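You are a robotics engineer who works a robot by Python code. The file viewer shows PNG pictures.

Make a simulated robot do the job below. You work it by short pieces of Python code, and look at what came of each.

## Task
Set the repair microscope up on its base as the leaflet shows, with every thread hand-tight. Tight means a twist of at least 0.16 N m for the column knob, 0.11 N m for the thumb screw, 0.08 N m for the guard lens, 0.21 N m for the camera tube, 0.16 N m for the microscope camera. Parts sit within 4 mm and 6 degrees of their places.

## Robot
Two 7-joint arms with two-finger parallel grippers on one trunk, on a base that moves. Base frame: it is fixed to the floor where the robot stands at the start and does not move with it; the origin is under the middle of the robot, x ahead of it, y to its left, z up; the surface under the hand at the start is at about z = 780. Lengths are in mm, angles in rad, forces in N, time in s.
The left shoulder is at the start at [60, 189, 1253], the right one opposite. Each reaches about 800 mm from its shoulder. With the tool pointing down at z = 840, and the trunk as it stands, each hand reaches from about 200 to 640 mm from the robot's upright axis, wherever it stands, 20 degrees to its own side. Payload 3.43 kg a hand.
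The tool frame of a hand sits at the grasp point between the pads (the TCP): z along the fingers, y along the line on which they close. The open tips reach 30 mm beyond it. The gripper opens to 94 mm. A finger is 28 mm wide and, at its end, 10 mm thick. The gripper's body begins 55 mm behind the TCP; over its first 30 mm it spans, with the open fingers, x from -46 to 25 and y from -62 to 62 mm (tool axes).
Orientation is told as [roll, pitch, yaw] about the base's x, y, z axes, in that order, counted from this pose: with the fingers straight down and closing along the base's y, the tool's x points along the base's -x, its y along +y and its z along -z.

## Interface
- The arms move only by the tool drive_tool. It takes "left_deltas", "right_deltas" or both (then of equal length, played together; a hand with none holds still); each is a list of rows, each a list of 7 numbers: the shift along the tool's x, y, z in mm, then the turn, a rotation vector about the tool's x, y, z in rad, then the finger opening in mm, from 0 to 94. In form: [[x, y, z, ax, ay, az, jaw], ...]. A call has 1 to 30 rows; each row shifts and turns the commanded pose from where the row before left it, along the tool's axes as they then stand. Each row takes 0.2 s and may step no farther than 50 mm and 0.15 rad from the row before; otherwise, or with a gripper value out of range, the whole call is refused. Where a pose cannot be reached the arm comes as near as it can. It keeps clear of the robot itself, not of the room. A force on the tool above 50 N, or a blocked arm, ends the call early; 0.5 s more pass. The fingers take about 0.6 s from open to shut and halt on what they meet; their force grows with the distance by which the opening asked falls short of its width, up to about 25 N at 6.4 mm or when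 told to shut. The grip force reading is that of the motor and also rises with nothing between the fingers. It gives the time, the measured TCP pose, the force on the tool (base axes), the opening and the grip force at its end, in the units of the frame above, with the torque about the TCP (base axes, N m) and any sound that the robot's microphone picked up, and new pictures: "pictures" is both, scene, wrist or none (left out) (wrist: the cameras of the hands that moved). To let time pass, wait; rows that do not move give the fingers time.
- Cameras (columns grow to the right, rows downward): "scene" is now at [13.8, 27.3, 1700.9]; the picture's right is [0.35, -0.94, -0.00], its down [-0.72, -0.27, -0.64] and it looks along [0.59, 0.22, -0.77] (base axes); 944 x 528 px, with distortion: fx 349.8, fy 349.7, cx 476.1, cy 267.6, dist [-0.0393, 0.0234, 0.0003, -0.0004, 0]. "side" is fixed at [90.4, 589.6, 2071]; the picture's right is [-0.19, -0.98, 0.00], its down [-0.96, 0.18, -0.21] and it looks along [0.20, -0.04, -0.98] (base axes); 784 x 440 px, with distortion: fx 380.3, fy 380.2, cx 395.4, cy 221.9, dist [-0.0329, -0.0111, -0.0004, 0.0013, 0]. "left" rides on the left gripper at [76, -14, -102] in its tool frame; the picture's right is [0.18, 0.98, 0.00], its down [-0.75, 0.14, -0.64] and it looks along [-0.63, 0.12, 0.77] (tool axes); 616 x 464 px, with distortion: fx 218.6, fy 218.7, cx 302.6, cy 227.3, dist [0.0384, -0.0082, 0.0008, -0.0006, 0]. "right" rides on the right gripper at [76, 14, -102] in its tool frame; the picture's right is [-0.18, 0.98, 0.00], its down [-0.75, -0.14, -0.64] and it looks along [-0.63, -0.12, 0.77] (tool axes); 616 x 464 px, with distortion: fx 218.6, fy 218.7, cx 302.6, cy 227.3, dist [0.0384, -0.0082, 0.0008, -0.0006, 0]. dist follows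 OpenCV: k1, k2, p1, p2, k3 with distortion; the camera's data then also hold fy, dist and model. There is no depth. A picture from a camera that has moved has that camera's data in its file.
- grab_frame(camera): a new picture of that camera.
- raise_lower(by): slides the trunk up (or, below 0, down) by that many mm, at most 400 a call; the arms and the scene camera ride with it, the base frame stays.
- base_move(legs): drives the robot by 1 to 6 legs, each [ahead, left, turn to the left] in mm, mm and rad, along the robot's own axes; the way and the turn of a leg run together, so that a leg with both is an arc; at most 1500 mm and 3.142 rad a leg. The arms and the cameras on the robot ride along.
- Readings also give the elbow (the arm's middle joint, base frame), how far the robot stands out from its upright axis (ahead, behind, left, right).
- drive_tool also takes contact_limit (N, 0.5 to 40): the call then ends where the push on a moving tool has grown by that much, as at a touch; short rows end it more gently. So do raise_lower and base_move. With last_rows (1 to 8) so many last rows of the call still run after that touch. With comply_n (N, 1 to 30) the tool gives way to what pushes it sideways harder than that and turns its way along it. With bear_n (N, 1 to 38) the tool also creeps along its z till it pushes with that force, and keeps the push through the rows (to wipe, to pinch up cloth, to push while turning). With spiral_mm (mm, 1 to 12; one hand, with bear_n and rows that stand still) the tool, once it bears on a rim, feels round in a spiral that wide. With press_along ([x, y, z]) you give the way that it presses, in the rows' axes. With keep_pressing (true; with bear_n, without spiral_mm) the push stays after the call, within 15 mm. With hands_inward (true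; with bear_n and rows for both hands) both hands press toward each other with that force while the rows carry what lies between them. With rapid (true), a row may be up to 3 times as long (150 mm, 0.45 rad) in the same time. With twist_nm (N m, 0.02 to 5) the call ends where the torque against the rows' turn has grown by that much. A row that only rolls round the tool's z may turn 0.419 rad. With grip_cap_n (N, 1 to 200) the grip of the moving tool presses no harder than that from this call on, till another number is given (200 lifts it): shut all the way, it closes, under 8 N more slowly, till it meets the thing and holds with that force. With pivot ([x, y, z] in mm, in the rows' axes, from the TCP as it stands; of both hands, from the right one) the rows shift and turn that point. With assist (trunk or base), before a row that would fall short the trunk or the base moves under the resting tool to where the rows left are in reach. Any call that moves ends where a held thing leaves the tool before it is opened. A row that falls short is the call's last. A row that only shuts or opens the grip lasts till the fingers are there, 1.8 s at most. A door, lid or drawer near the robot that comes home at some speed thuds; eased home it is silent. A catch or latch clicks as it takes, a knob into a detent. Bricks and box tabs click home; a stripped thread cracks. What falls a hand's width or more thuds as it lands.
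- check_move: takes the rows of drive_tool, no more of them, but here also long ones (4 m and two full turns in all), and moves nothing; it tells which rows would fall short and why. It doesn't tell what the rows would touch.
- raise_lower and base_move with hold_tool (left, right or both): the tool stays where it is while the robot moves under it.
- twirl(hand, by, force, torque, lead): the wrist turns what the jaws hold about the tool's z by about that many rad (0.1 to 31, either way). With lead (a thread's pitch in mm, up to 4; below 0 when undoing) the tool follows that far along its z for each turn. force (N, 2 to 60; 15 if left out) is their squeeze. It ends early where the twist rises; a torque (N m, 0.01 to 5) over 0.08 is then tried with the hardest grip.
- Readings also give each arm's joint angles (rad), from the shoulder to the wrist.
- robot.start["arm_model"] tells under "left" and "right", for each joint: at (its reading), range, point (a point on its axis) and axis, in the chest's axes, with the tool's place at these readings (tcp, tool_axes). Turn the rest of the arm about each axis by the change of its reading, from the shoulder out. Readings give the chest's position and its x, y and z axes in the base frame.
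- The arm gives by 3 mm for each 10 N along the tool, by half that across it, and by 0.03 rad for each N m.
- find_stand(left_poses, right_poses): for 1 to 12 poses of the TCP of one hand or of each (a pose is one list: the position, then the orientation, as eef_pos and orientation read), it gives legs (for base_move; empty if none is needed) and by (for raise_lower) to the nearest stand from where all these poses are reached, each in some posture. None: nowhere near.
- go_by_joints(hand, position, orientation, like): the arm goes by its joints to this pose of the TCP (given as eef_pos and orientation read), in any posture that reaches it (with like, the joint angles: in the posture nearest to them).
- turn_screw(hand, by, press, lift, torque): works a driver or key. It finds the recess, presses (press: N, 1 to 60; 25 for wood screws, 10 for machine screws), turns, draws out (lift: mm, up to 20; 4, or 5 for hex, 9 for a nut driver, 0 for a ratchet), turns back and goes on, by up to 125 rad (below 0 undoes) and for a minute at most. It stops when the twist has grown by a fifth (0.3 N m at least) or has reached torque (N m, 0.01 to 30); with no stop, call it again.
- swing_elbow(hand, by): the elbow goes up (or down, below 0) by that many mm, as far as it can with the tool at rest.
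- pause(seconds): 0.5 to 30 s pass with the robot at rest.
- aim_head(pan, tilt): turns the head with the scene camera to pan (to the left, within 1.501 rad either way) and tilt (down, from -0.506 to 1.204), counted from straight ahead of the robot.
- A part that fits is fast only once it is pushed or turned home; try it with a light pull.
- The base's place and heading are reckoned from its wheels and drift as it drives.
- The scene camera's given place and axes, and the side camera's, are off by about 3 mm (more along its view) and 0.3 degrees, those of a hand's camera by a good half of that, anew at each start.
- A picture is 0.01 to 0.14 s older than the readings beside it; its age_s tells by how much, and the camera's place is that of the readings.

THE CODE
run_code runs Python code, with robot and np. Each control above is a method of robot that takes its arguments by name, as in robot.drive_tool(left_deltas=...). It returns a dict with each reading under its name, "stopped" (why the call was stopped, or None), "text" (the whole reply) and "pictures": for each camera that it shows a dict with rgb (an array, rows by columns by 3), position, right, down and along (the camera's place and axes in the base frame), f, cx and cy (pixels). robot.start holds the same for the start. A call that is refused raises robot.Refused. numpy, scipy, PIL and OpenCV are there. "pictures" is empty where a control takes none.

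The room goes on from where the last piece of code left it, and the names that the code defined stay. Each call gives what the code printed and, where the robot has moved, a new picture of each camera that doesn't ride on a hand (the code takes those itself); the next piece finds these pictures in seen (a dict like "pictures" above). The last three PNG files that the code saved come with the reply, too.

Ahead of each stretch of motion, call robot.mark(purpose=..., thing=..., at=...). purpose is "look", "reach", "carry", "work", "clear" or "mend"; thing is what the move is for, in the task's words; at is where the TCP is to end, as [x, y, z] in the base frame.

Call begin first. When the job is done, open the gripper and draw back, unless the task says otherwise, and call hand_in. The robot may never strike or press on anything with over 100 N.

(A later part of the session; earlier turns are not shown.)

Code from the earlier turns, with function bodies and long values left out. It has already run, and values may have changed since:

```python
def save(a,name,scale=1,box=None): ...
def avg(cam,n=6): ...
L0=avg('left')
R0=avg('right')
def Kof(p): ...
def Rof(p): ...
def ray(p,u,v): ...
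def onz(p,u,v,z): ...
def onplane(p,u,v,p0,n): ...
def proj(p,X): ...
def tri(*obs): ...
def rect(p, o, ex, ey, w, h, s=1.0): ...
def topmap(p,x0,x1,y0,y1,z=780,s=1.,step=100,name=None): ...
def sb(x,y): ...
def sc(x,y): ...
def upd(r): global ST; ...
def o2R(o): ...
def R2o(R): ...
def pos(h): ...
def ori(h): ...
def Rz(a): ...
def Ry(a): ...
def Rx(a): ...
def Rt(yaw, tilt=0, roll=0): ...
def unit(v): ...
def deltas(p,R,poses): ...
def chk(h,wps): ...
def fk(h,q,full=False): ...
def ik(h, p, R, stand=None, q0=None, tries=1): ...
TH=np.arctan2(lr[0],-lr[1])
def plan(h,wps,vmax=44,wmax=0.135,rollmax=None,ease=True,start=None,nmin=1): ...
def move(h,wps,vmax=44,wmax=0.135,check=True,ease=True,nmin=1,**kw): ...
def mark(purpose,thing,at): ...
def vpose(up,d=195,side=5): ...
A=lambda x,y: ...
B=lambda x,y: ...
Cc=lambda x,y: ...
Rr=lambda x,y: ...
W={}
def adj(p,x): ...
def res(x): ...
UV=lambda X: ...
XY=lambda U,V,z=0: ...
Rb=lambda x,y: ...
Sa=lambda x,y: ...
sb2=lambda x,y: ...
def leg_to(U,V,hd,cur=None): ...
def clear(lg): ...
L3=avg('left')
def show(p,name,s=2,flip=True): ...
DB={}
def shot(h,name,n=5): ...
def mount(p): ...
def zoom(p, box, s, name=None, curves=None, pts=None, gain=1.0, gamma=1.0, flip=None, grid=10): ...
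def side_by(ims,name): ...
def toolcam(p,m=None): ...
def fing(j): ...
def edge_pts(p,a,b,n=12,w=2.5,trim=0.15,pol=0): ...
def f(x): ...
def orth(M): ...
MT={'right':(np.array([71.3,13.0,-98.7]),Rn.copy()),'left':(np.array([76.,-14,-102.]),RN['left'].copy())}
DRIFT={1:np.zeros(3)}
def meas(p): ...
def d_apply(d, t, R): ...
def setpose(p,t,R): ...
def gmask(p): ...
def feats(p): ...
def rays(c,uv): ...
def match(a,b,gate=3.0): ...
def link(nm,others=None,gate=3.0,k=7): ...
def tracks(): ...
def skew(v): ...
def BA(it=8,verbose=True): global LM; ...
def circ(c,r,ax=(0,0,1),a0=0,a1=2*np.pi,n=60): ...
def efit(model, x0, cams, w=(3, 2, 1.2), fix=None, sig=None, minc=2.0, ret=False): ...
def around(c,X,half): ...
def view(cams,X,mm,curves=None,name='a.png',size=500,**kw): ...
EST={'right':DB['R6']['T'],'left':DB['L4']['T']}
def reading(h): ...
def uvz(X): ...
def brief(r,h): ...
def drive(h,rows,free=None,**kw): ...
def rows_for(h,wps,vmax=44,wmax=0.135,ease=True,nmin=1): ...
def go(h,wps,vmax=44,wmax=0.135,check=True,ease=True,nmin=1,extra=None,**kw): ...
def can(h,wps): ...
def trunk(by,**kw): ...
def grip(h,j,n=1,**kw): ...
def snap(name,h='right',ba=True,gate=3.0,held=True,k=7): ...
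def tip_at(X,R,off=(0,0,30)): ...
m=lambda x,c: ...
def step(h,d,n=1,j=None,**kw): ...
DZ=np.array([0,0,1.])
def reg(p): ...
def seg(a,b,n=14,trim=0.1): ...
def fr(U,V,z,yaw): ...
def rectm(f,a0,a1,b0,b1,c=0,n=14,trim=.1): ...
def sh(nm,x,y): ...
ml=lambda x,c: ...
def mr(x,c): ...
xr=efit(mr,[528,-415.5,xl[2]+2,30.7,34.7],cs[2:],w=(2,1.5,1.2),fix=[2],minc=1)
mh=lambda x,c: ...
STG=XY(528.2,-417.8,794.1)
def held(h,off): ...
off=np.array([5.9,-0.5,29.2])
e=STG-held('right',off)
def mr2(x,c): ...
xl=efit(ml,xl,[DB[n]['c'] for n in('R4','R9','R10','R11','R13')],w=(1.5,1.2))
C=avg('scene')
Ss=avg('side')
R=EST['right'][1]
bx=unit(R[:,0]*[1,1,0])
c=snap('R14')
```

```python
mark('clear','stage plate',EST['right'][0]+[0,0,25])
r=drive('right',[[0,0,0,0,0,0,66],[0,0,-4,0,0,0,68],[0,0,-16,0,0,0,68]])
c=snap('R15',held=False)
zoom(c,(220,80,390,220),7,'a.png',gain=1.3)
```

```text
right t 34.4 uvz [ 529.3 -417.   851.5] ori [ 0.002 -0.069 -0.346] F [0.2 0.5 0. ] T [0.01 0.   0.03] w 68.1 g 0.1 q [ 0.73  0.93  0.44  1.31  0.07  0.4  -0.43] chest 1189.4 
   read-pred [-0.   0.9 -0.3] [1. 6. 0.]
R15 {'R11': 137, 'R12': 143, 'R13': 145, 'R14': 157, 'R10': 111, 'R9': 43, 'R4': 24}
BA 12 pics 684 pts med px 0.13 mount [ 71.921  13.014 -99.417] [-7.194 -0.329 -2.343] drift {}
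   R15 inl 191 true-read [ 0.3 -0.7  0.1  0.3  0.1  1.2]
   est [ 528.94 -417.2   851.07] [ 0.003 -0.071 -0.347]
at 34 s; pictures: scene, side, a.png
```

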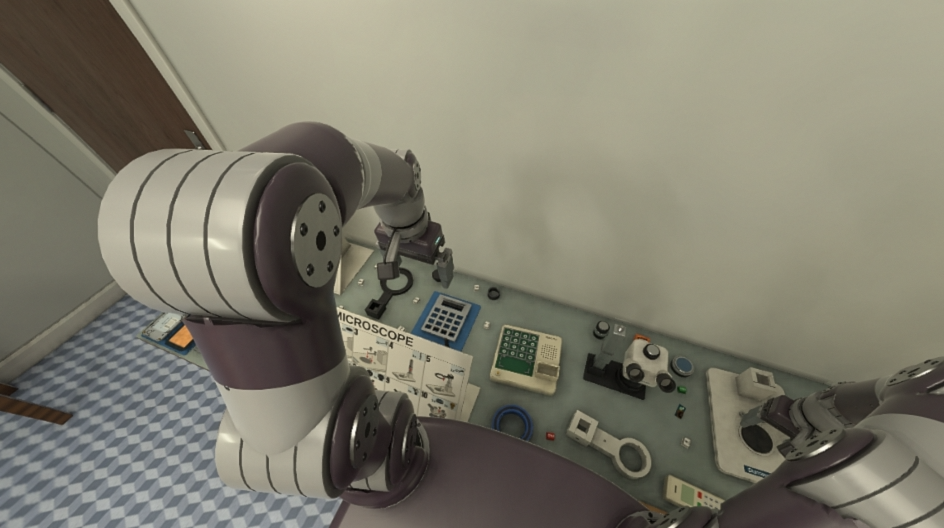

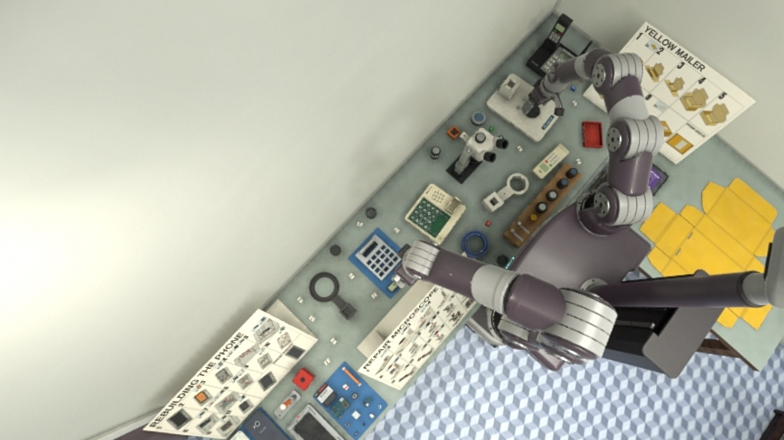

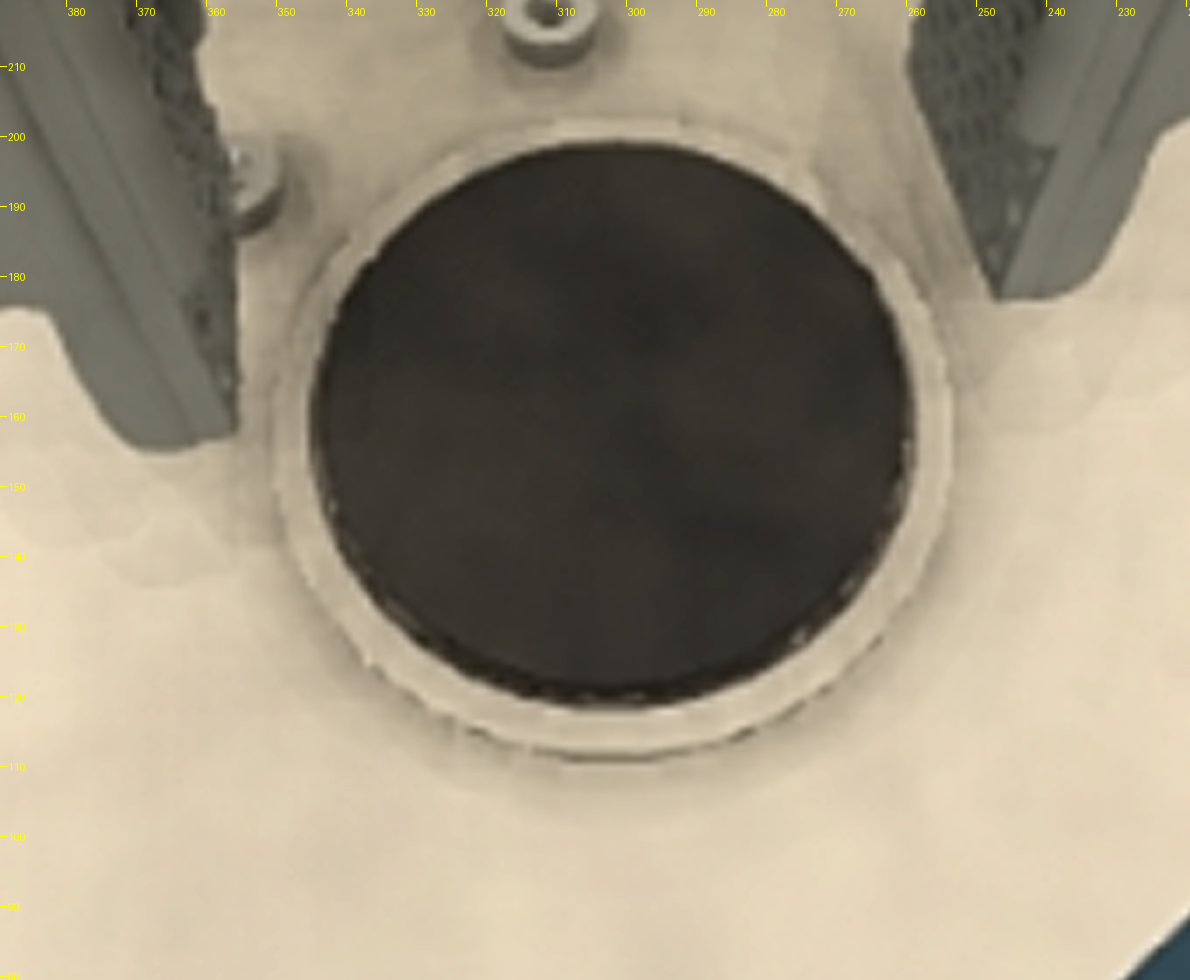

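```python
mark('reach','stage clip',XY(299,-45,845))
r=trunk(150)
c=snap('R16',held=False)
r=go('right',[(XY(420,-220,1000),Rt(TH-0.1),40),(XY(325,-50,915),Rt(TH),26)])
c=snap('R17',held=False)
show(DB['R16'],'a.png',2.5);show(DB['R17'],'b.png',2.5)
```

```text
right t 36.7 uvz [ 528.5 -417.2 1001.2] ori [ 0.002 -0.069 -0.346] F [-0.6 -0.3 -0.3] T [-0.03 -0.   -0.04] w 68.1 g 0.1 q [ 0.73  0.93  0.43  1.31  0.07  0.4  -0.43] chest 1339.3 
R16 {'R10': 103, 'R9': 85, 'R15': 59, 'R11': 44, 'R12': 40, 'R13': 36, 'R14': 35}
BA 13 pics 769 pts med px 0.13 mount [ 71.991  12.979 -99.185] [-6.916  0.47  -1.875] drift {}
   R16 inl 145 true-read [-0.2  0.2 -0.1 -1.1 -0.4 -0.1]
   est [ 528.74 -417.22 1000.77] [ 0.004 -0.071 -0.347]
right t 40.1 uvz [323.3 -52.5 915.1] ori [-0.002 -0.001  0.002] F [-0.1 -0.5 -0.9] T [0.   0.02 0.  ] w 26.0 g 0.2 q [-0.44  0.84  0.99  1.84  0.   -0.52  0.45] chest 1338.6 
   read-pred [-1.7 -2.5  0.1] [-2. -1.  2.]
R17 {'R4': 40, 'R6': 0, 'R5': 0, 'R7': 0, 'R9': 0, 'R14': 0, 'R13': 0}
BA 14 pics 808 pts med px 0.13 mount [ 71.879  12.855 -99.184] [-5.584  0.352 -2.032] drift {}
   R17 inl 40 true-read [ 0.2  0.1 -0.7  1.5  0.   1.1]
   est [323.7  -53.18 914.05] [-0.002 -0.002 -0.   ]
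at 40 s; pictures: scene, side, a.png, b.png
```

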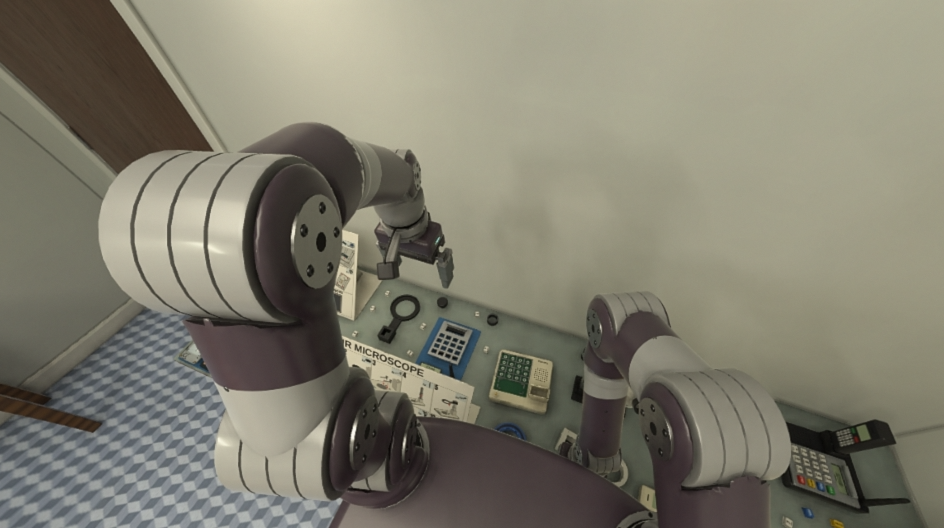

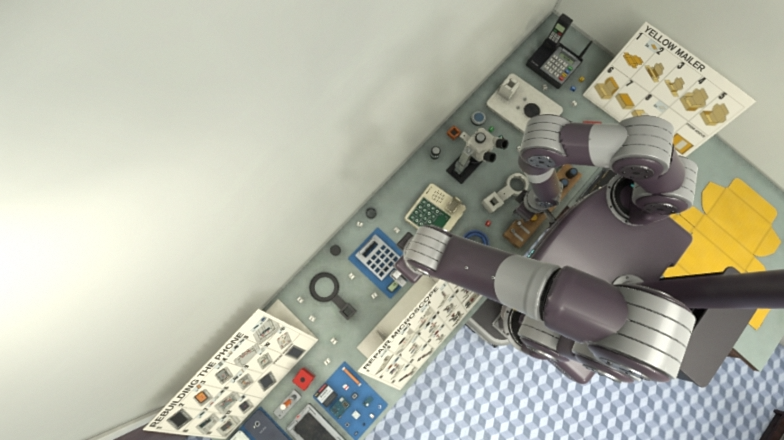

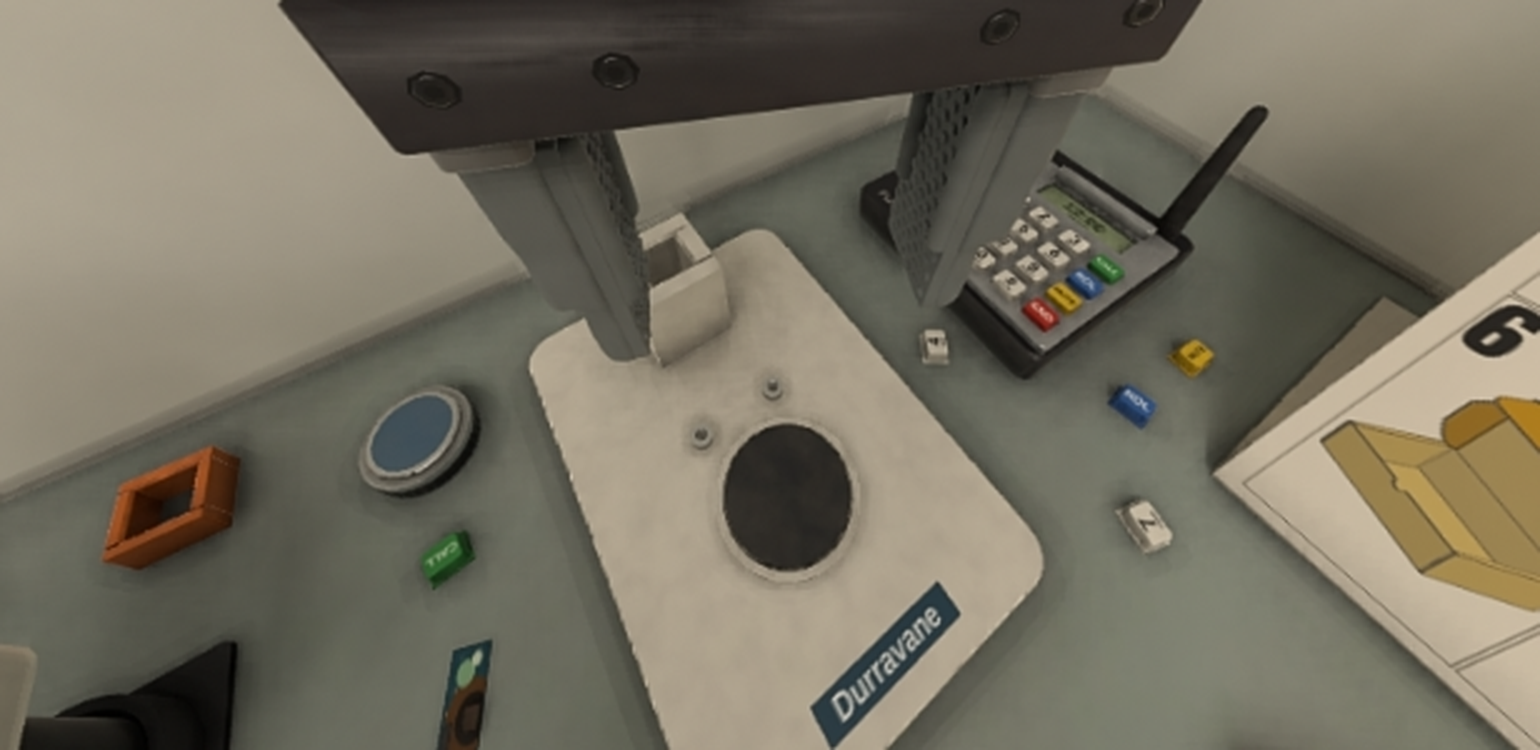

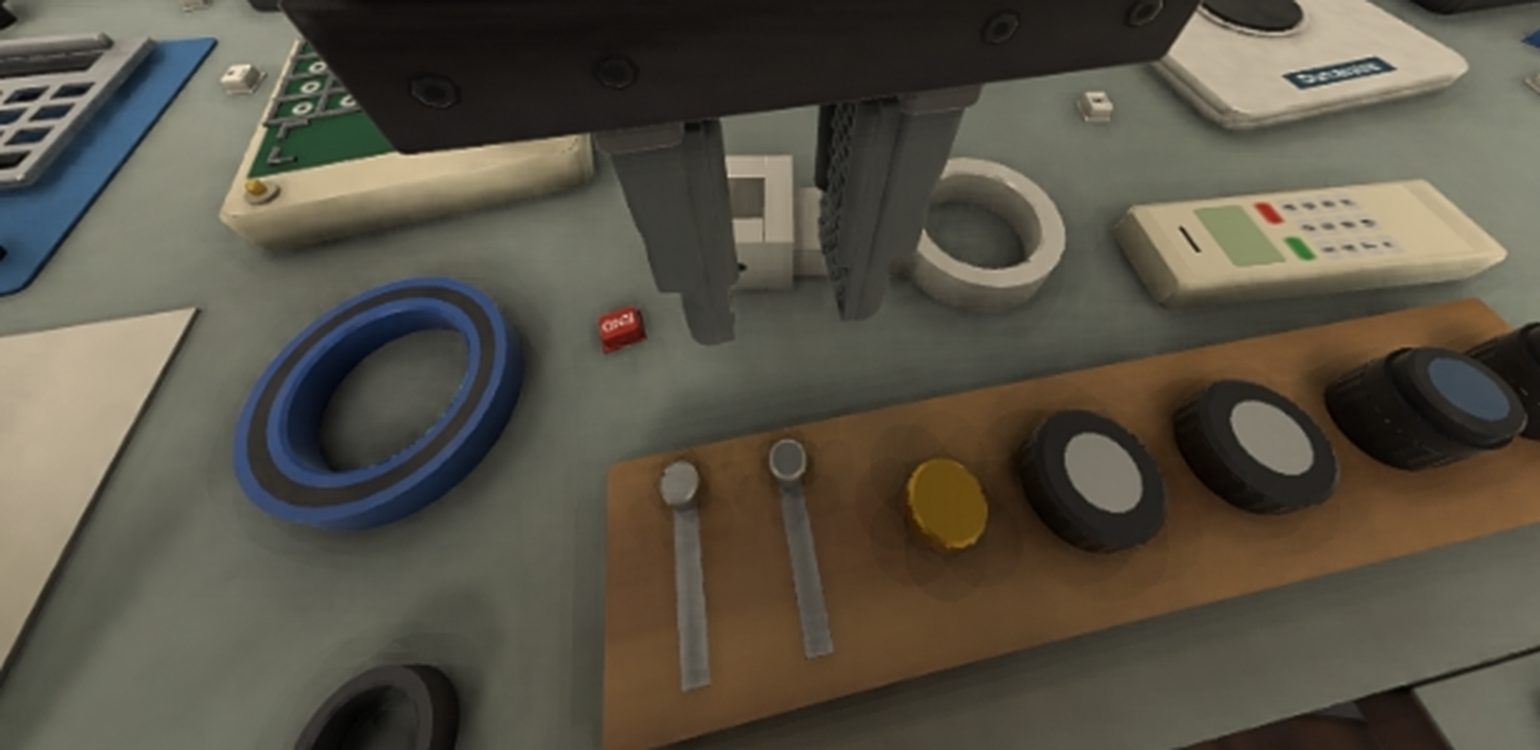

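```python
DRIFT[0]=np.array([0.,0,0]); DRIFT[0][:2]=XY(5,6)[:2]
for nm,p,h,tp,to in [('R0',R0,'right',robot.start['right_eef_pos'],robot.start['right_orientation']),('L0',L0,'left',robot.start['left_eef_pos'],robot.start['left_orientation']),('L3',L3,'left',[341.3,260.9,1229.4],[-0.001,-0.099,-0.002])]:
    p.update(tp=np.array(tp),tR=o2R(to),cam=h,name=nm,stand=0,jaw=94); DB[nm]=p; reg(p); feats(p)
for nm in('R0','L0','L3'): link(nm,others=[o for o in DB if o!=nm and 'uv' in DB[o] and o not in('R11','R12','R13','R14')],gate=6)
BA(verbose=4)
for nm in('R0','L0','L3'): link(nm,others=[o for o in DB if o!=nm and 'uv' in DB[o] and o not in('R11','R12','R13','R14')],gate=3)
BA(verbose=4); EST['right']=DB['R17']['T']
for nm,a,b in [('thumb',(948,504),(938,30)),('knobL',(1103,472),(843,119)),('knobR',(1273,438),(762,202)),('epL',(1469,389),(700,270))]:
    X,e=tri(sh('R17',*a),(DB['R0']['c'],b[0]/2-.5,b[1]/2-.5)); W[nm]=X; print(nm,uvz(X),e)
for z in (815,820): print(uvz(onz(*sh('R17',788,460),z)),uvz(onz(*sh('R17',680,481),z)))
xl=efit(ml,xl,[DB[n]['c'] for n in('R4','R9','R10','R11','R13','R16','L0')],w=(2,1.2))
xq=efit(lambda x,c:[circ(XY(*x[:3]),x[3])],[527,-417,802,30],[DB[n]['c'] for n in('R15','R16')],w=(2,1.2))
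```

```text
R0 {'R4': 43, 'L4': 5, 'R5': 3, 'R6': 2, 'R7': 0, 'R9': 2, 'R10': 0, 'R15': 0, 'R16': 1, 'R17': 33, 'L0': 51, 'L3': 41}
L0 {'R4': 141, 'L4': 59, 'R5': 50, 'R6': 40, 'R7': 0, 'R9': 21, 'R10': 4, 'R15': 7, 'R16': 12, 'R17': 34, 'R0': 51, 'L3': 194}
L3 {'R4': 158, 'L4': 104, 'R5': 40, 'R6': 28, 'R7': 0, 'R9': 14, 'R10': 7, 'R15': 3, 'R16': 7, 'R17': 24, 'R0': 41, 'L0': 194}
BA 17 pics 1098 pts med px 0.13 mount [ 71.794  12.943 -98.772] [-6.286  0.465 -1.929] drift {0: array([0.414, 6.88 , 0.008])}
   R17 inl 51 true-read [ 0.1 -0.2 -0.9  0.6  0.8  1.7]
   R0 inl 68 true-read [ 0.1  0.1 -0.  -0.5 -1.1  0.6]
   L0 inl 289 true-read [-0.3 -0.2  0.1  0.3 -0.2 -0.5]
   L3 inl 272 true-read [ 0.2  0.1  0.   0.5 -1.1 -0.5]
R0 {'R4': 42, 'L4': 5, 'R5': 3, 'R6': 2, 'R7': 0, 'R9': 1, 'R10': 0, 'R15': 0, 'R16': 1, 'R17': 33, 'L0': 53, 'L3': 46}
L0 {'R4': 141, 'L4': 56, 'R5': 53, 'R6': 42, 'R7': 0, 'R9': 24, 'R10': 4, 'R15': 7, 'R16': 14, 'R17': 36, 'R0': 53, 'L3': 208}
L3 {'R4': 150, 'L4': 103, 'R5': 40, 'R6': 27, 'R7': 0, 'R9': 16, 'R10': 7, 'R15': 3, 'R16': 8, 'R17': 25, 'R0': 46, 'L0': 208}
BA 17 pics 1113 pts med px 0.13 mount [ 71.755  12.897 -98.696] [-6.148  0.244 -1.922] drift {0: array([0.491, 6.977, 0.008])}
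   R17 inl 49 true-read [ 0.2 -0.1 -0.9  0.4  0.7  1.6]
   R0 inl 70 true-read [ 0.1  0.1  0.  -0.5 -1.2  0.4]
   L0 inl 302 true-read [-0.3 -0.2  0.1  0.2 -0.2 -0.5]
   L3 inl 279 true-read [ 0.2  0.2 -0.1  0.5 -1.2 -0.4]
thumb [274.806 -94.495 827.841] [0.0, 0.0]
knobL [ 275.077 -146.092  822.94 ] [0.33, 0.33]
knobR [ 275.718 -204.055  823.634] [0.43, 0.43]
epL [ 275.403 -259.19   838.583] [0.53, 0.53]
[297.457 -51.418 815.   ] [297.869 -16.238 815.   ]
[296.296 -51.135 820.   ] [296.697 -16.847 820.   ]
   fit [ 455.974 -422.192  795.688    0.071    6.917   34.927] n 364 med 0.08
   fit [ 527.547 -416.863  798.53    31.199] n 120 med 0.14
at 40 s; pictures: none, as the robot has not moved
```

```python
r=go('right',[(XY(297,-51.3,862),Rt(TH),24)],vmax=30)
c=snap('R18',held=False)
cs=[DB[n]['c'] for n in('R17','R18')]
view(cs,XY(285,-40,812),45,size=750,gain=1.3)
```

```text
right t 41.4 uvz [295.9 -50.7 861. ] ori [-0.005  0.001  0.01 ] F [-0.3  1.1 -0.6] T [-0.   -0.02 -0.02] w 24.0 g 0.0 q [-0.55  1.05  1.03  1.65  0.01 -0.59  0.55] chest 1338.6 
   read-pred [-1.1  0.6 -1. ] [-5.  1. 10.]
R18 {'R17': 44, 'R4': 18, 'R0': 13, 'L0': 15, 'R6': 0, 'R7': 0, 'R5': 0}
BA 18 pics 1138 pts med px 0.13 mount [ 71.815  12.775 -98.675] [-5.61   0.256 -1.866] drift {0: array([0.769, 7.156, 0.008])}
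   R18 inl 44 true-read [ 0.4 -0.2 -0.6 -0.4  0.7  0.1]
   est [296.73 -50.43 860.66] [-0.004  0.001  0.009]
at 41 s; pictures: scene, side, a.png
```

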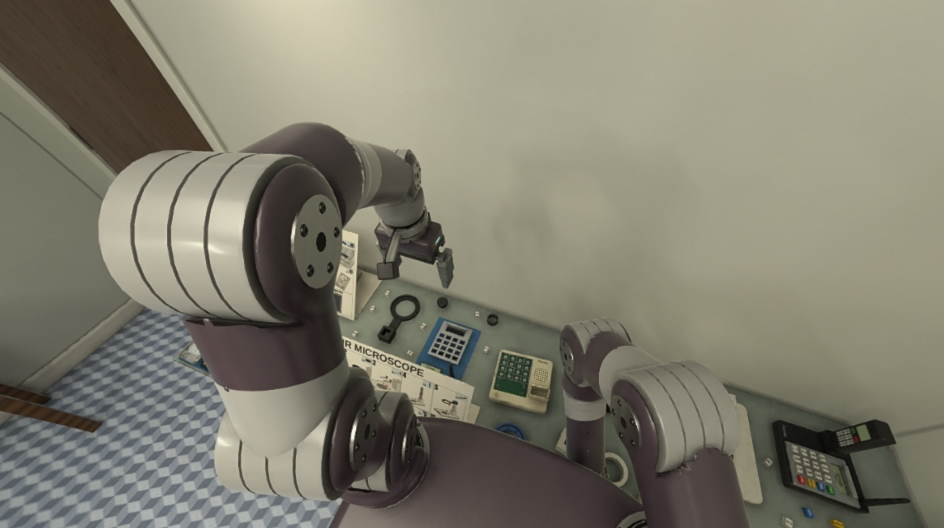

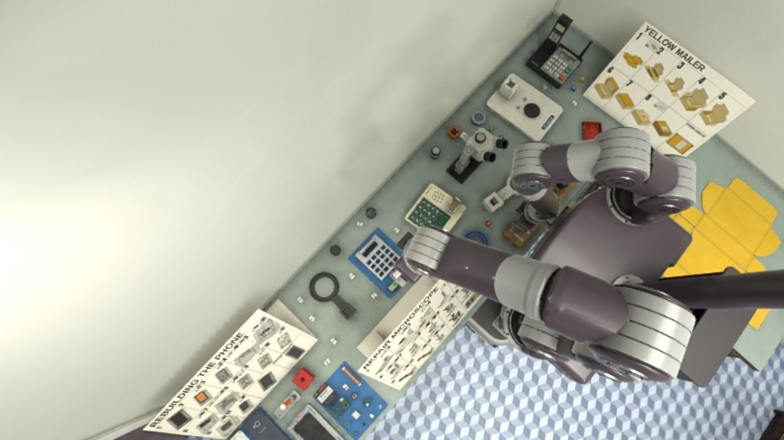

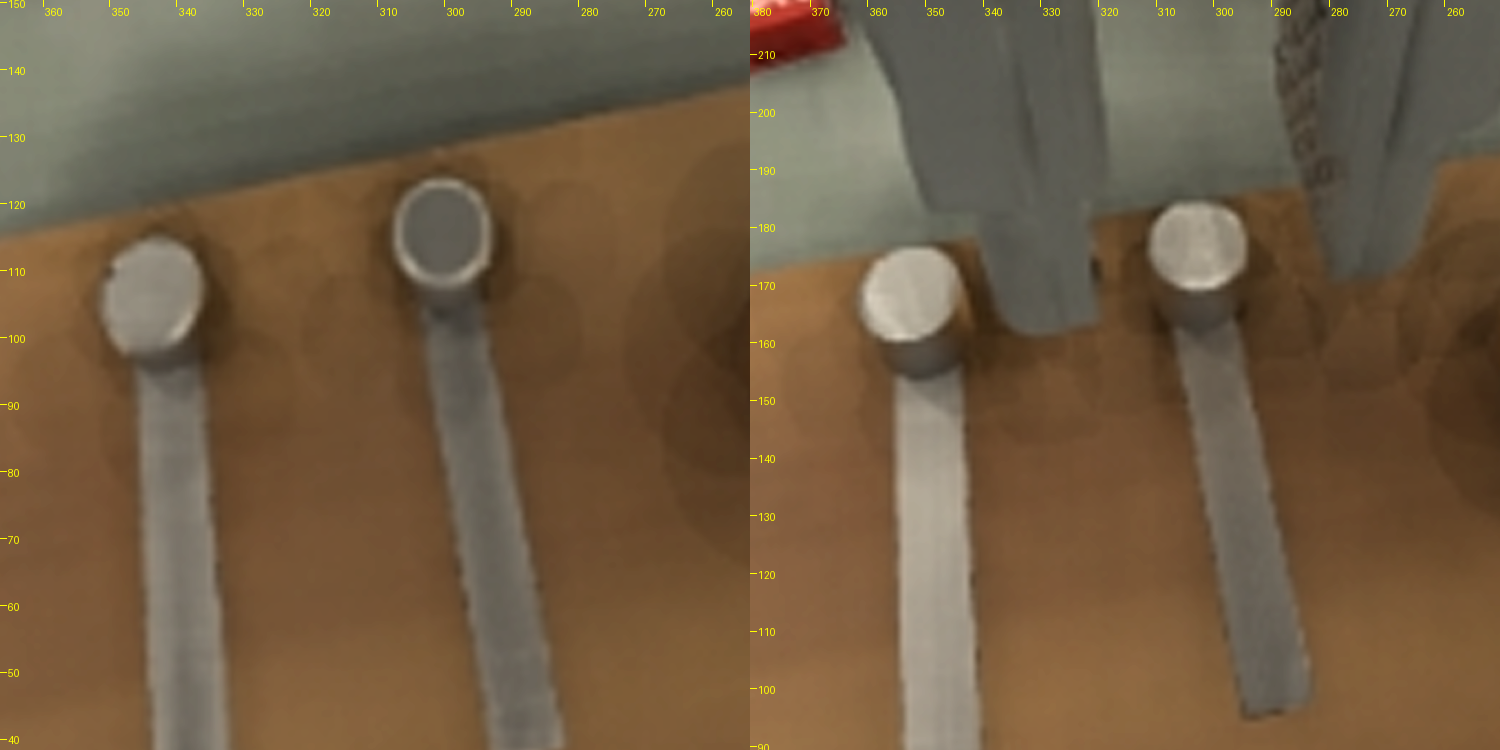

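```python
mc=lambda x,c:[circ(XY(*x[:3]),x[3],n=40)]
X2,e=tri((cs[0],300.3,115.7),(cs[1],302.7,177)); print(uvz(X2),e)
X1,e=tri((cs[0],343.4,106.5),(cs[1],352.6,168.5)); print(uvz(X1),e)
xc2=efit(mc,[*uvz(X2),5.7],cs,w=(1.5,1.2)); xc1=efit(mc,[*uvz(X1),5.7],cs,w=(1.5,1.2))
T2,e=tri(sh('R17',819,656),(cs[1],289,96)); print('blade tip',uvz(T2),e)
def mb(x,c):
    f=fr(x[0],x[1],x[2],x[3]); return [seg(f(-12,x[4]),f(-x[5],x[4]),20),seg(f(-x[5],x[4]),f(-x[5],-x[4]),5,.25),seg(f(-x[5],-x[4]),f(-12,-x[4]),20)]
xb2=efit(mb,[xc2[0],xc2[1],T2[2],0,4,xc2[0]-uvz(T2)[0]],cs,w=(2,1.2),fix=[0]); xb1=efit(mb,[xc1[0],xc1[1],T2[2],0,4,xb2[5]],cs,w=(2,1.2),fix=[0])
view(cs,XY(280,-40,812),50,size=750,gain=1.3,curves=mc(xc2,0)+mc(xc1,0)+mb(xb2,0)+mb(xb1,0)+[circ(XY(xc2[0],xc2[1],xb2[2]),6)])
mbu=lambda x,c:[circ(XY(*x[:3]),x[3],a0=-1.9,a1=1.9,n=30),circ(XY(*x[:3]),x[4],n=20)]
cb=[DB[n]['c'] for n in('R11','R13','R15','R16')]
bR,e=tri((cb[0],311.6,228.4),(cb[1],311.3,231.3),sh('R16',772,388),(DB['R4']['c'],117.8,209.2)); print(uvz(bR),e)
view(cb[1:],bR,14,name='b.png',curves=[circ(bR,6),circ(bR,2.5)])
```

```text
[296.886 -51.313 817.299] [0.15, 0.15]
[296.983 -16.268 816.255] [0.0, 0.0]
   fit [297.069 -51.314 817.039   6.037] n 80 med 0.13
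   fit [296.895 -16.191 816.776   5.911] n 78 med 0.15
blade tip [248.981 -51.301 804.042] [0.33, 0.33]
   fit [297.069 -50.493 815.494   0.008   3.668  47.862] n 85 med 0.14
   fit [296.895 -15.887 803.266   0.007   3.963  47.775] n 90 med 0.16
[ 575.074 -435.509  799.842] [0.65, 0.5, 0.71, 0.66]
at 41 s; pictures: a.png, b.png
```

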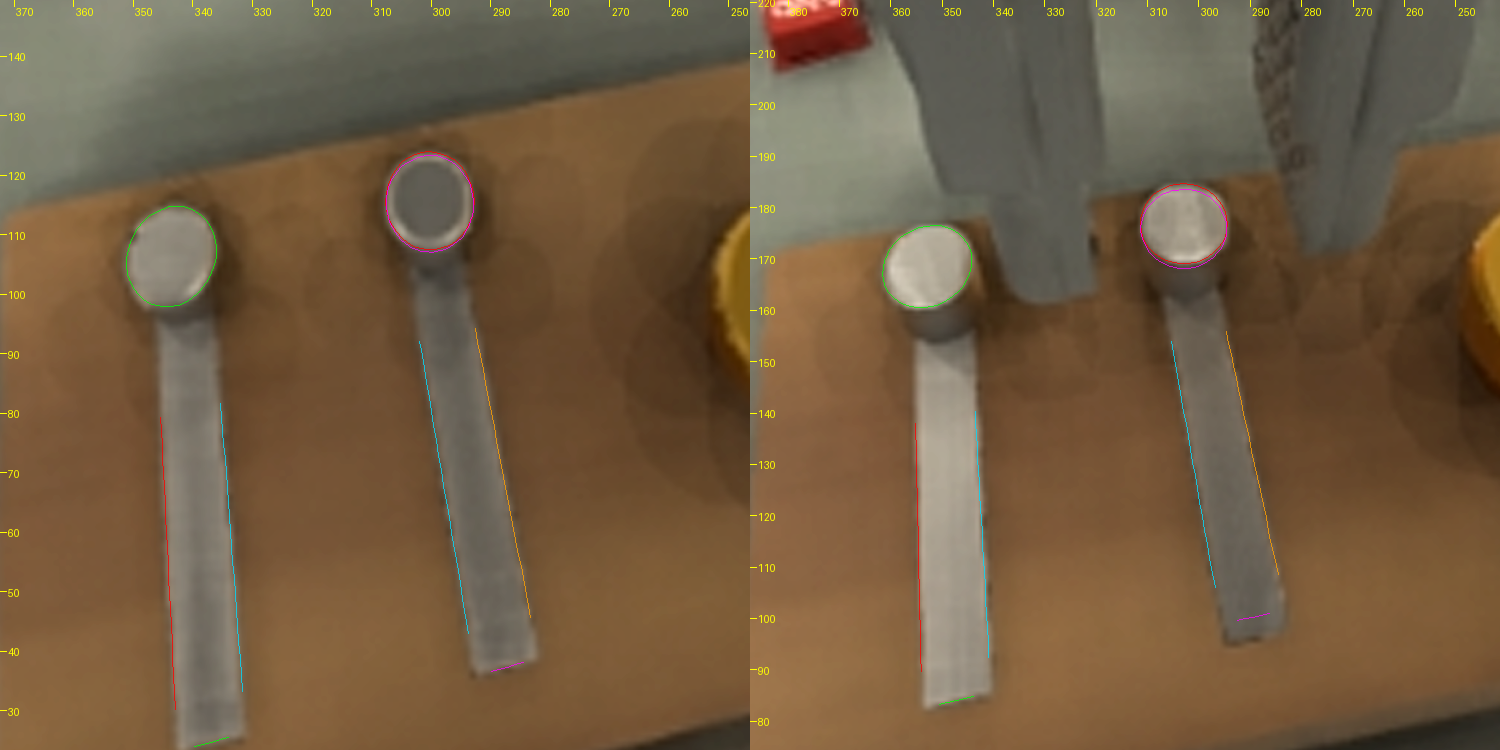

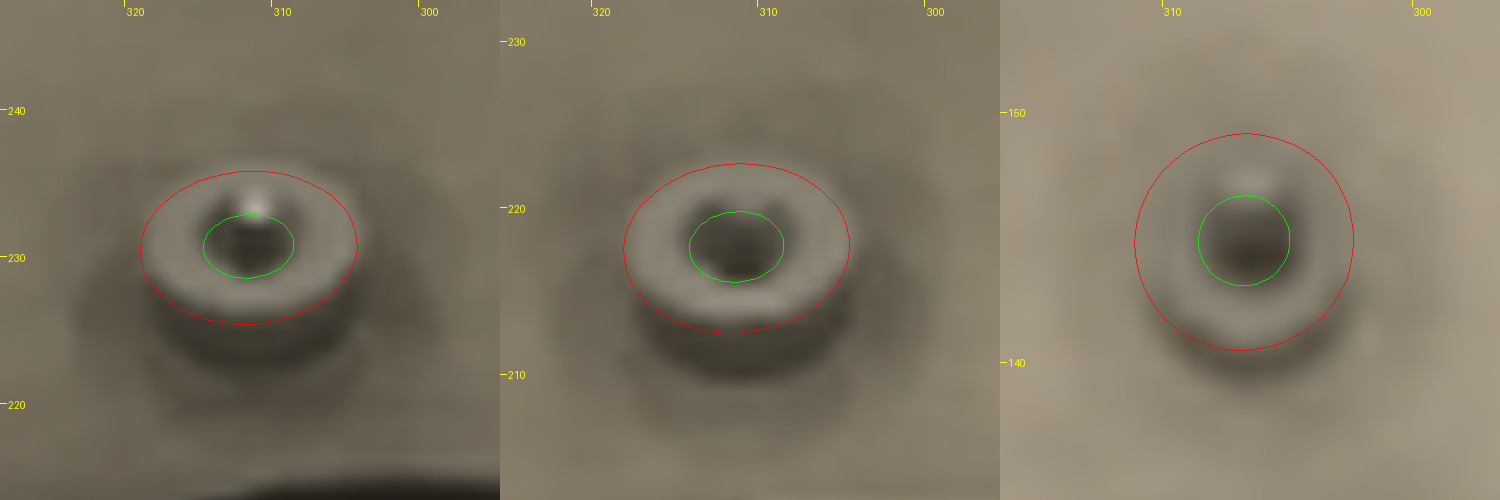

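```python
r=go('right',[(XY(297.0,-51.3,834.5),Rt(TH),22)],vmax=20)
r=drive('right',[[0,0,0,0,0,0,3]])
c=snap('R19'); GR=EST['right']
xc=efit(mc,xc2,[c],w=(2,1.2),fix=[2,3])
offc=GR[1].T@(XY(*xc[:3])-GR[0]); print('head top in tool',offc)
zoom(c,(250,90,350,230),6,'a.png',gain=1.3,curves=mc(xc,0))
```

```text
right t 42.5 uvz [297.  -50.4 838.9] ori [-0.001  0.003 -0.006] F [ 0.6 -0.4 10. ] T [-0.06 -0.09 -0.04] w 22.0 g 0.0 q [-0.53  1.14  1.02  1.56 -0.   -0.57  0.56] chest 1338.6 
   read-pred [0.  0.9 4.4] [-1.  3. -6.]
right t 43.3 uvz [296.9 -49.9 839.1] ori [-0.003  0.001 -0.006] F [ 0.  -0.1 -0.9] T [ 0.04 -0.03  0.03] w 18.0 g 0.0 q [-0.54  1.13  1.02  1.56  0.   -0.58  0.56] chest 1338.3 STOP stopped in row 1 (right hand): the force on the tool passed its limit at 74 N (the readings are from after the stop); the commanded pose is now the measured one
   >> stops so far: 1, the hardest at 74 N | stopped in row 1 (right hand): the force on the tool passed its limit at 74 N (the readings are from after the stop); the commanded pose is now the measured one
R19 {'R18': 54, 'R17': 16, 'R4': 0, 'R0': 2, 'L0': 0, 'R6': 0, 'R7': 0}
BA 19 pics 1200 pts med px 0.13 mount [ 71.769  12.611 -98.617] [-4.529  0.372 -2.043] drift {0: array([0.951, 7.029, 0.008])}
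   R19 inl 54 true-read [ 0.8  0.5 -0.9  0.8  2.8 -0.1]
   est [297.98 -49.44 837.78] [-0.002  0.003 -0.007]
   fit [296.582 -50.908 817.039   6.037] n 36 med 0.15
head top in tool [ 1.332 -1.426 20.752]
at 43 s; hardest force stop 74 N; pictures: scene, side, a.png
```

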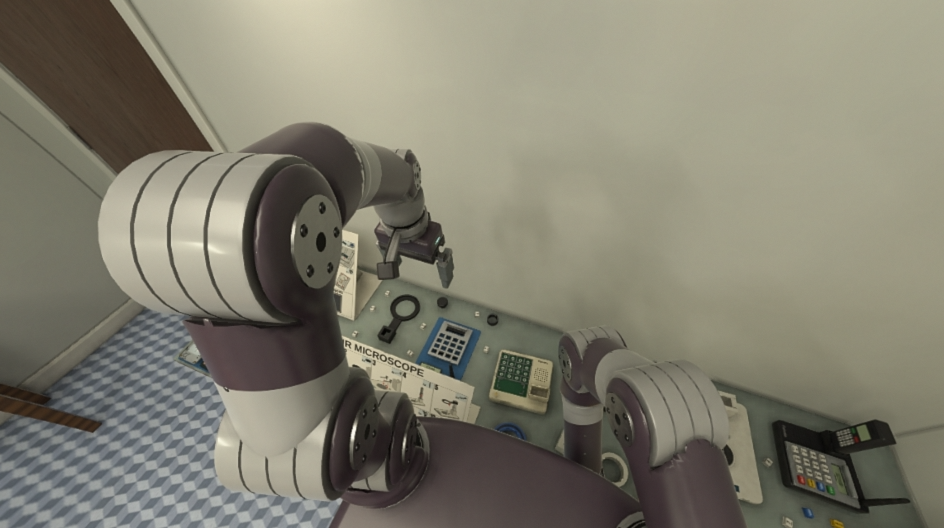

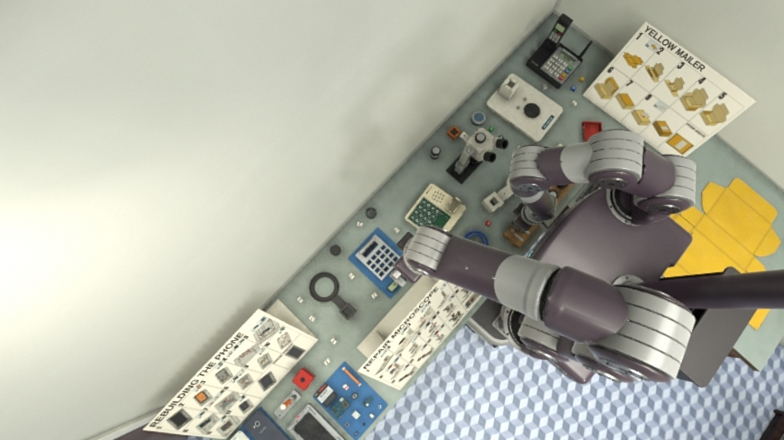

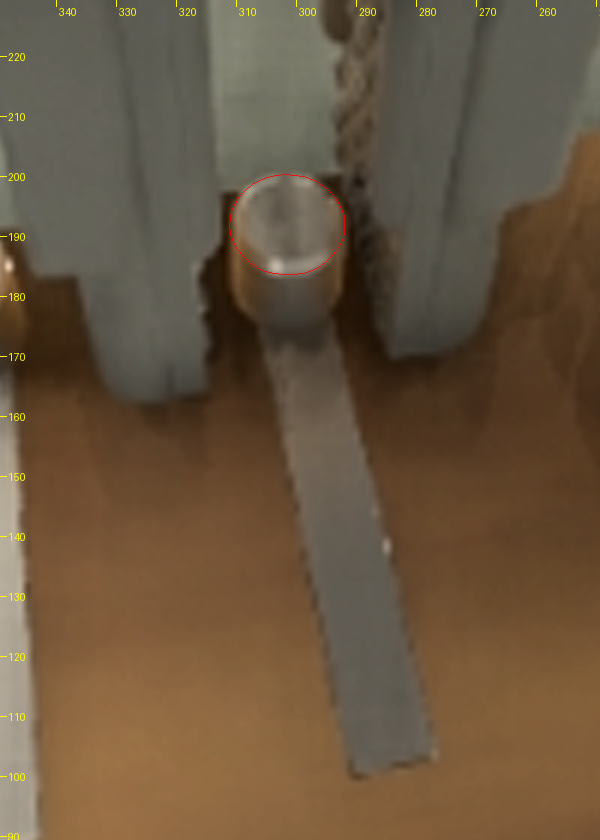

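```python
show(DB['R19'],'a.png',2.5)
tc=toolcam(DB['R6'],MT['right'])
for q in [(365.5,155.8),(382,153.5),(395,173),(408,173.5),(419,186)]: print(onplane(tc,*q,[14,0,0],np.array([1,0,0.]))-[0,40.35,0])
tc=toolcam(DB['R19'],MT['right'])
for q in [(315,163.8),(284.5,170),(344,183.5),(253,200)]: print(onplane(tc,*q,[14,0,0],np.array([1,0,0.])))
cs=[DB[n]['c'] for n in('R17','R18','R19')]
print([ (uvz(X),e) for X,e in [tri(sh('R17',819,656),(cs[1],289,96),(cs[2],283.7,101.5))]])
ims=view(cs+[DB['R4']['c']],XY(305,5,803),16,name='b.png',size=380,gain=1.3,pts=[XY(305,5,803)])
```

```text
[14.    -0.676 29.015]
[14.     8.581 28.127]
[14.    8.29  3.2 ]
[14.    13.568  0.651]
[ 14.     13.946 -11.639]
[14.     9.377 30.335]
[14.    -9.915 29.042]
[14.    23.098  1.112]
[ 14.    -24.991  -0.866]
[(array([248.691, -51.483, 802.539]), [0.21, 0.3, 0.11])]
at 43 s; pictures: a.png, b.png
```

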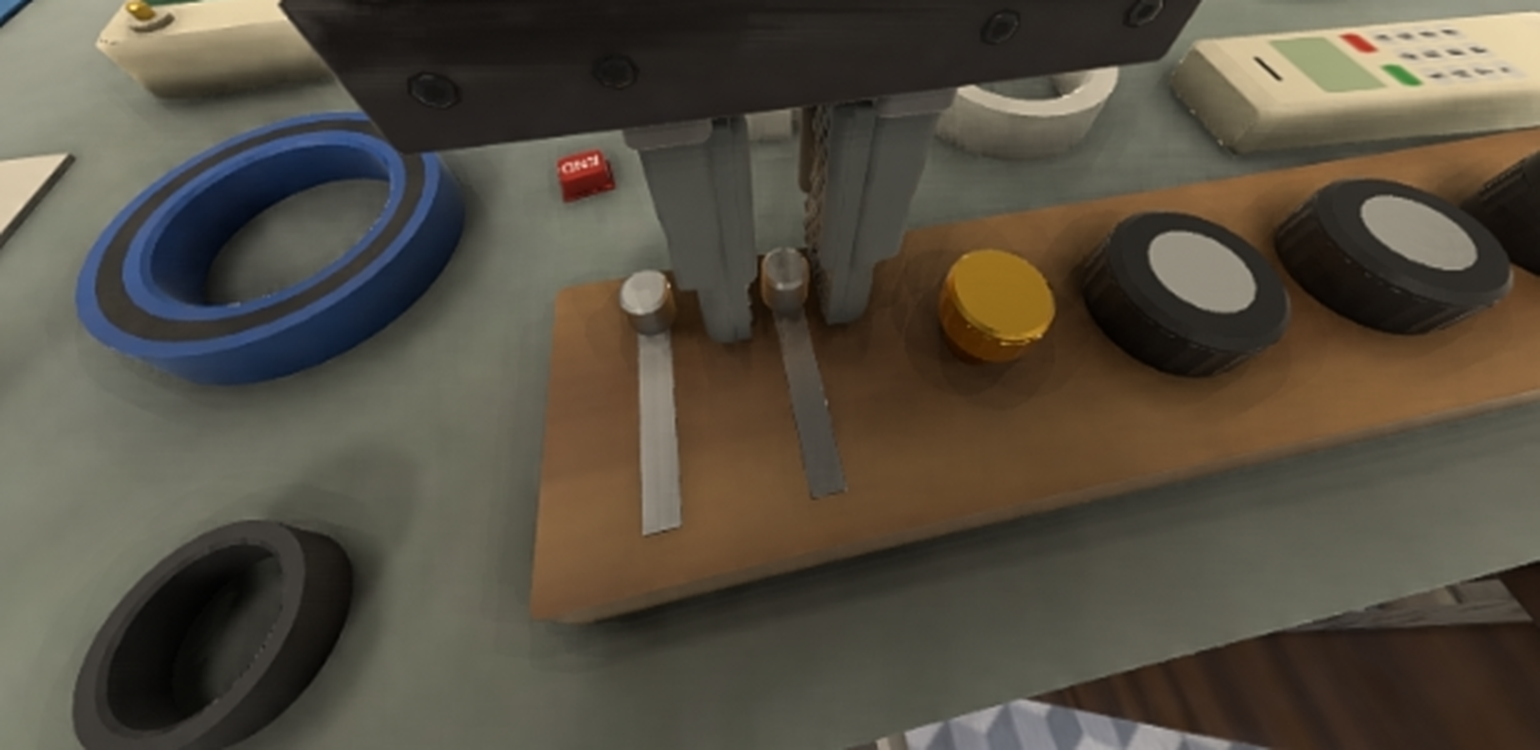

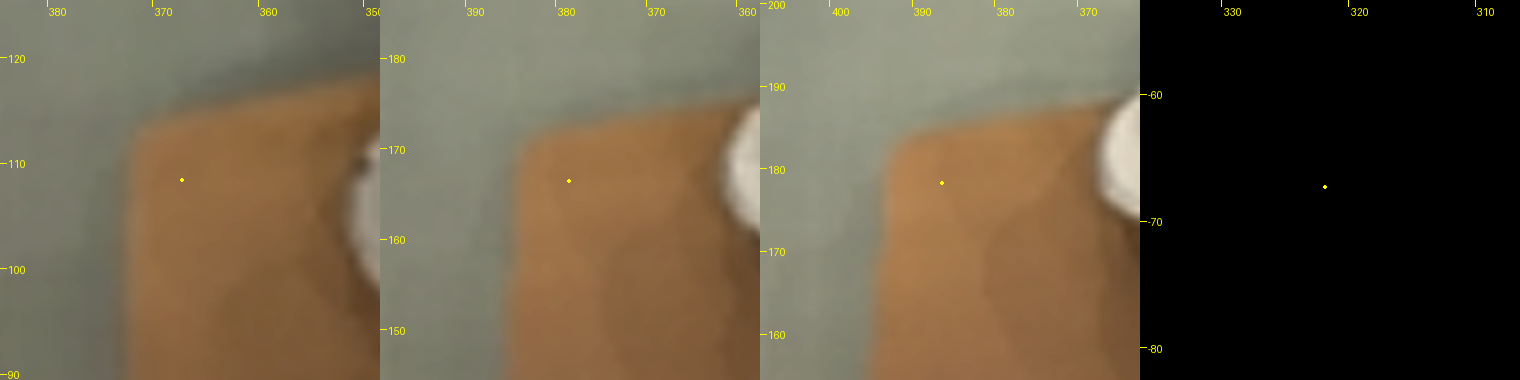

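```python
mark('mend','stage clip',XY(296.6,-50.9,839.3))
R=EST['right'][1]; d=R.T@(XY(296.6,-50.9,839.3)-EST['right'][0])
r=drive('right',[[*d,0,0,0,18],[0,0,0,0,0,0,18],[0,0,0,0,0,0,14],[0,0,0,0,0,0,9],[0,0,0,0,0,0,3]])
c=snap('R20'); GR=EST['right']
xc=efit(mc,xc2,[c],w=(2,1.2),fix=[2,3])
offc=GR[1].T@(XY(*xc[:3])-GR[0]); print('head top in tool',offc)
zoom(c,(250,90,350,230),6,'a.png',gain=1.3,curves=mc(xc,0))
```

```text
right t 45.2 uvz [296.9 -51.3 839.9] ori [-0.004  0.006 -0.006] F [0.8 0.6 0.8] T [-0.02  0.01 -0.04] w 10.7 g 25.1 q [-0.53  1.13  1.02  1.57  0.   -0.58  0.55] chest 1338.5 
   >> stops so far: 1, the hardest at 74 N
   read-pred [ 0.3 -0.4  0.6] [-2.  3.  0.]
R20 {'R19': 103, 'R18': 67, 'R17': 17, 'R4': 0, 'R0': 2, 'L0': 0, 'R6': 0}
BA 20 pics 1300 pts med px 0.14 mount [ 71.773  12.621 -98.589] [-4.829  0.055 -1.905] drift {0: array([0.721, 7.052, 0.009])}
   R20 inl 99 true-read [ 0.  -0.3  0.2  0.7  0.2  0.7]
   est [297.07 -51.12 839.36] [-0.004  0.004 -0.007]
   fit [296.811 -52.026 817.039   6.037] n 29 med 0.20
head top in tool [ 0.157 -0.819 22.321]
at 45 s; pictures: scene, side, a.png
```

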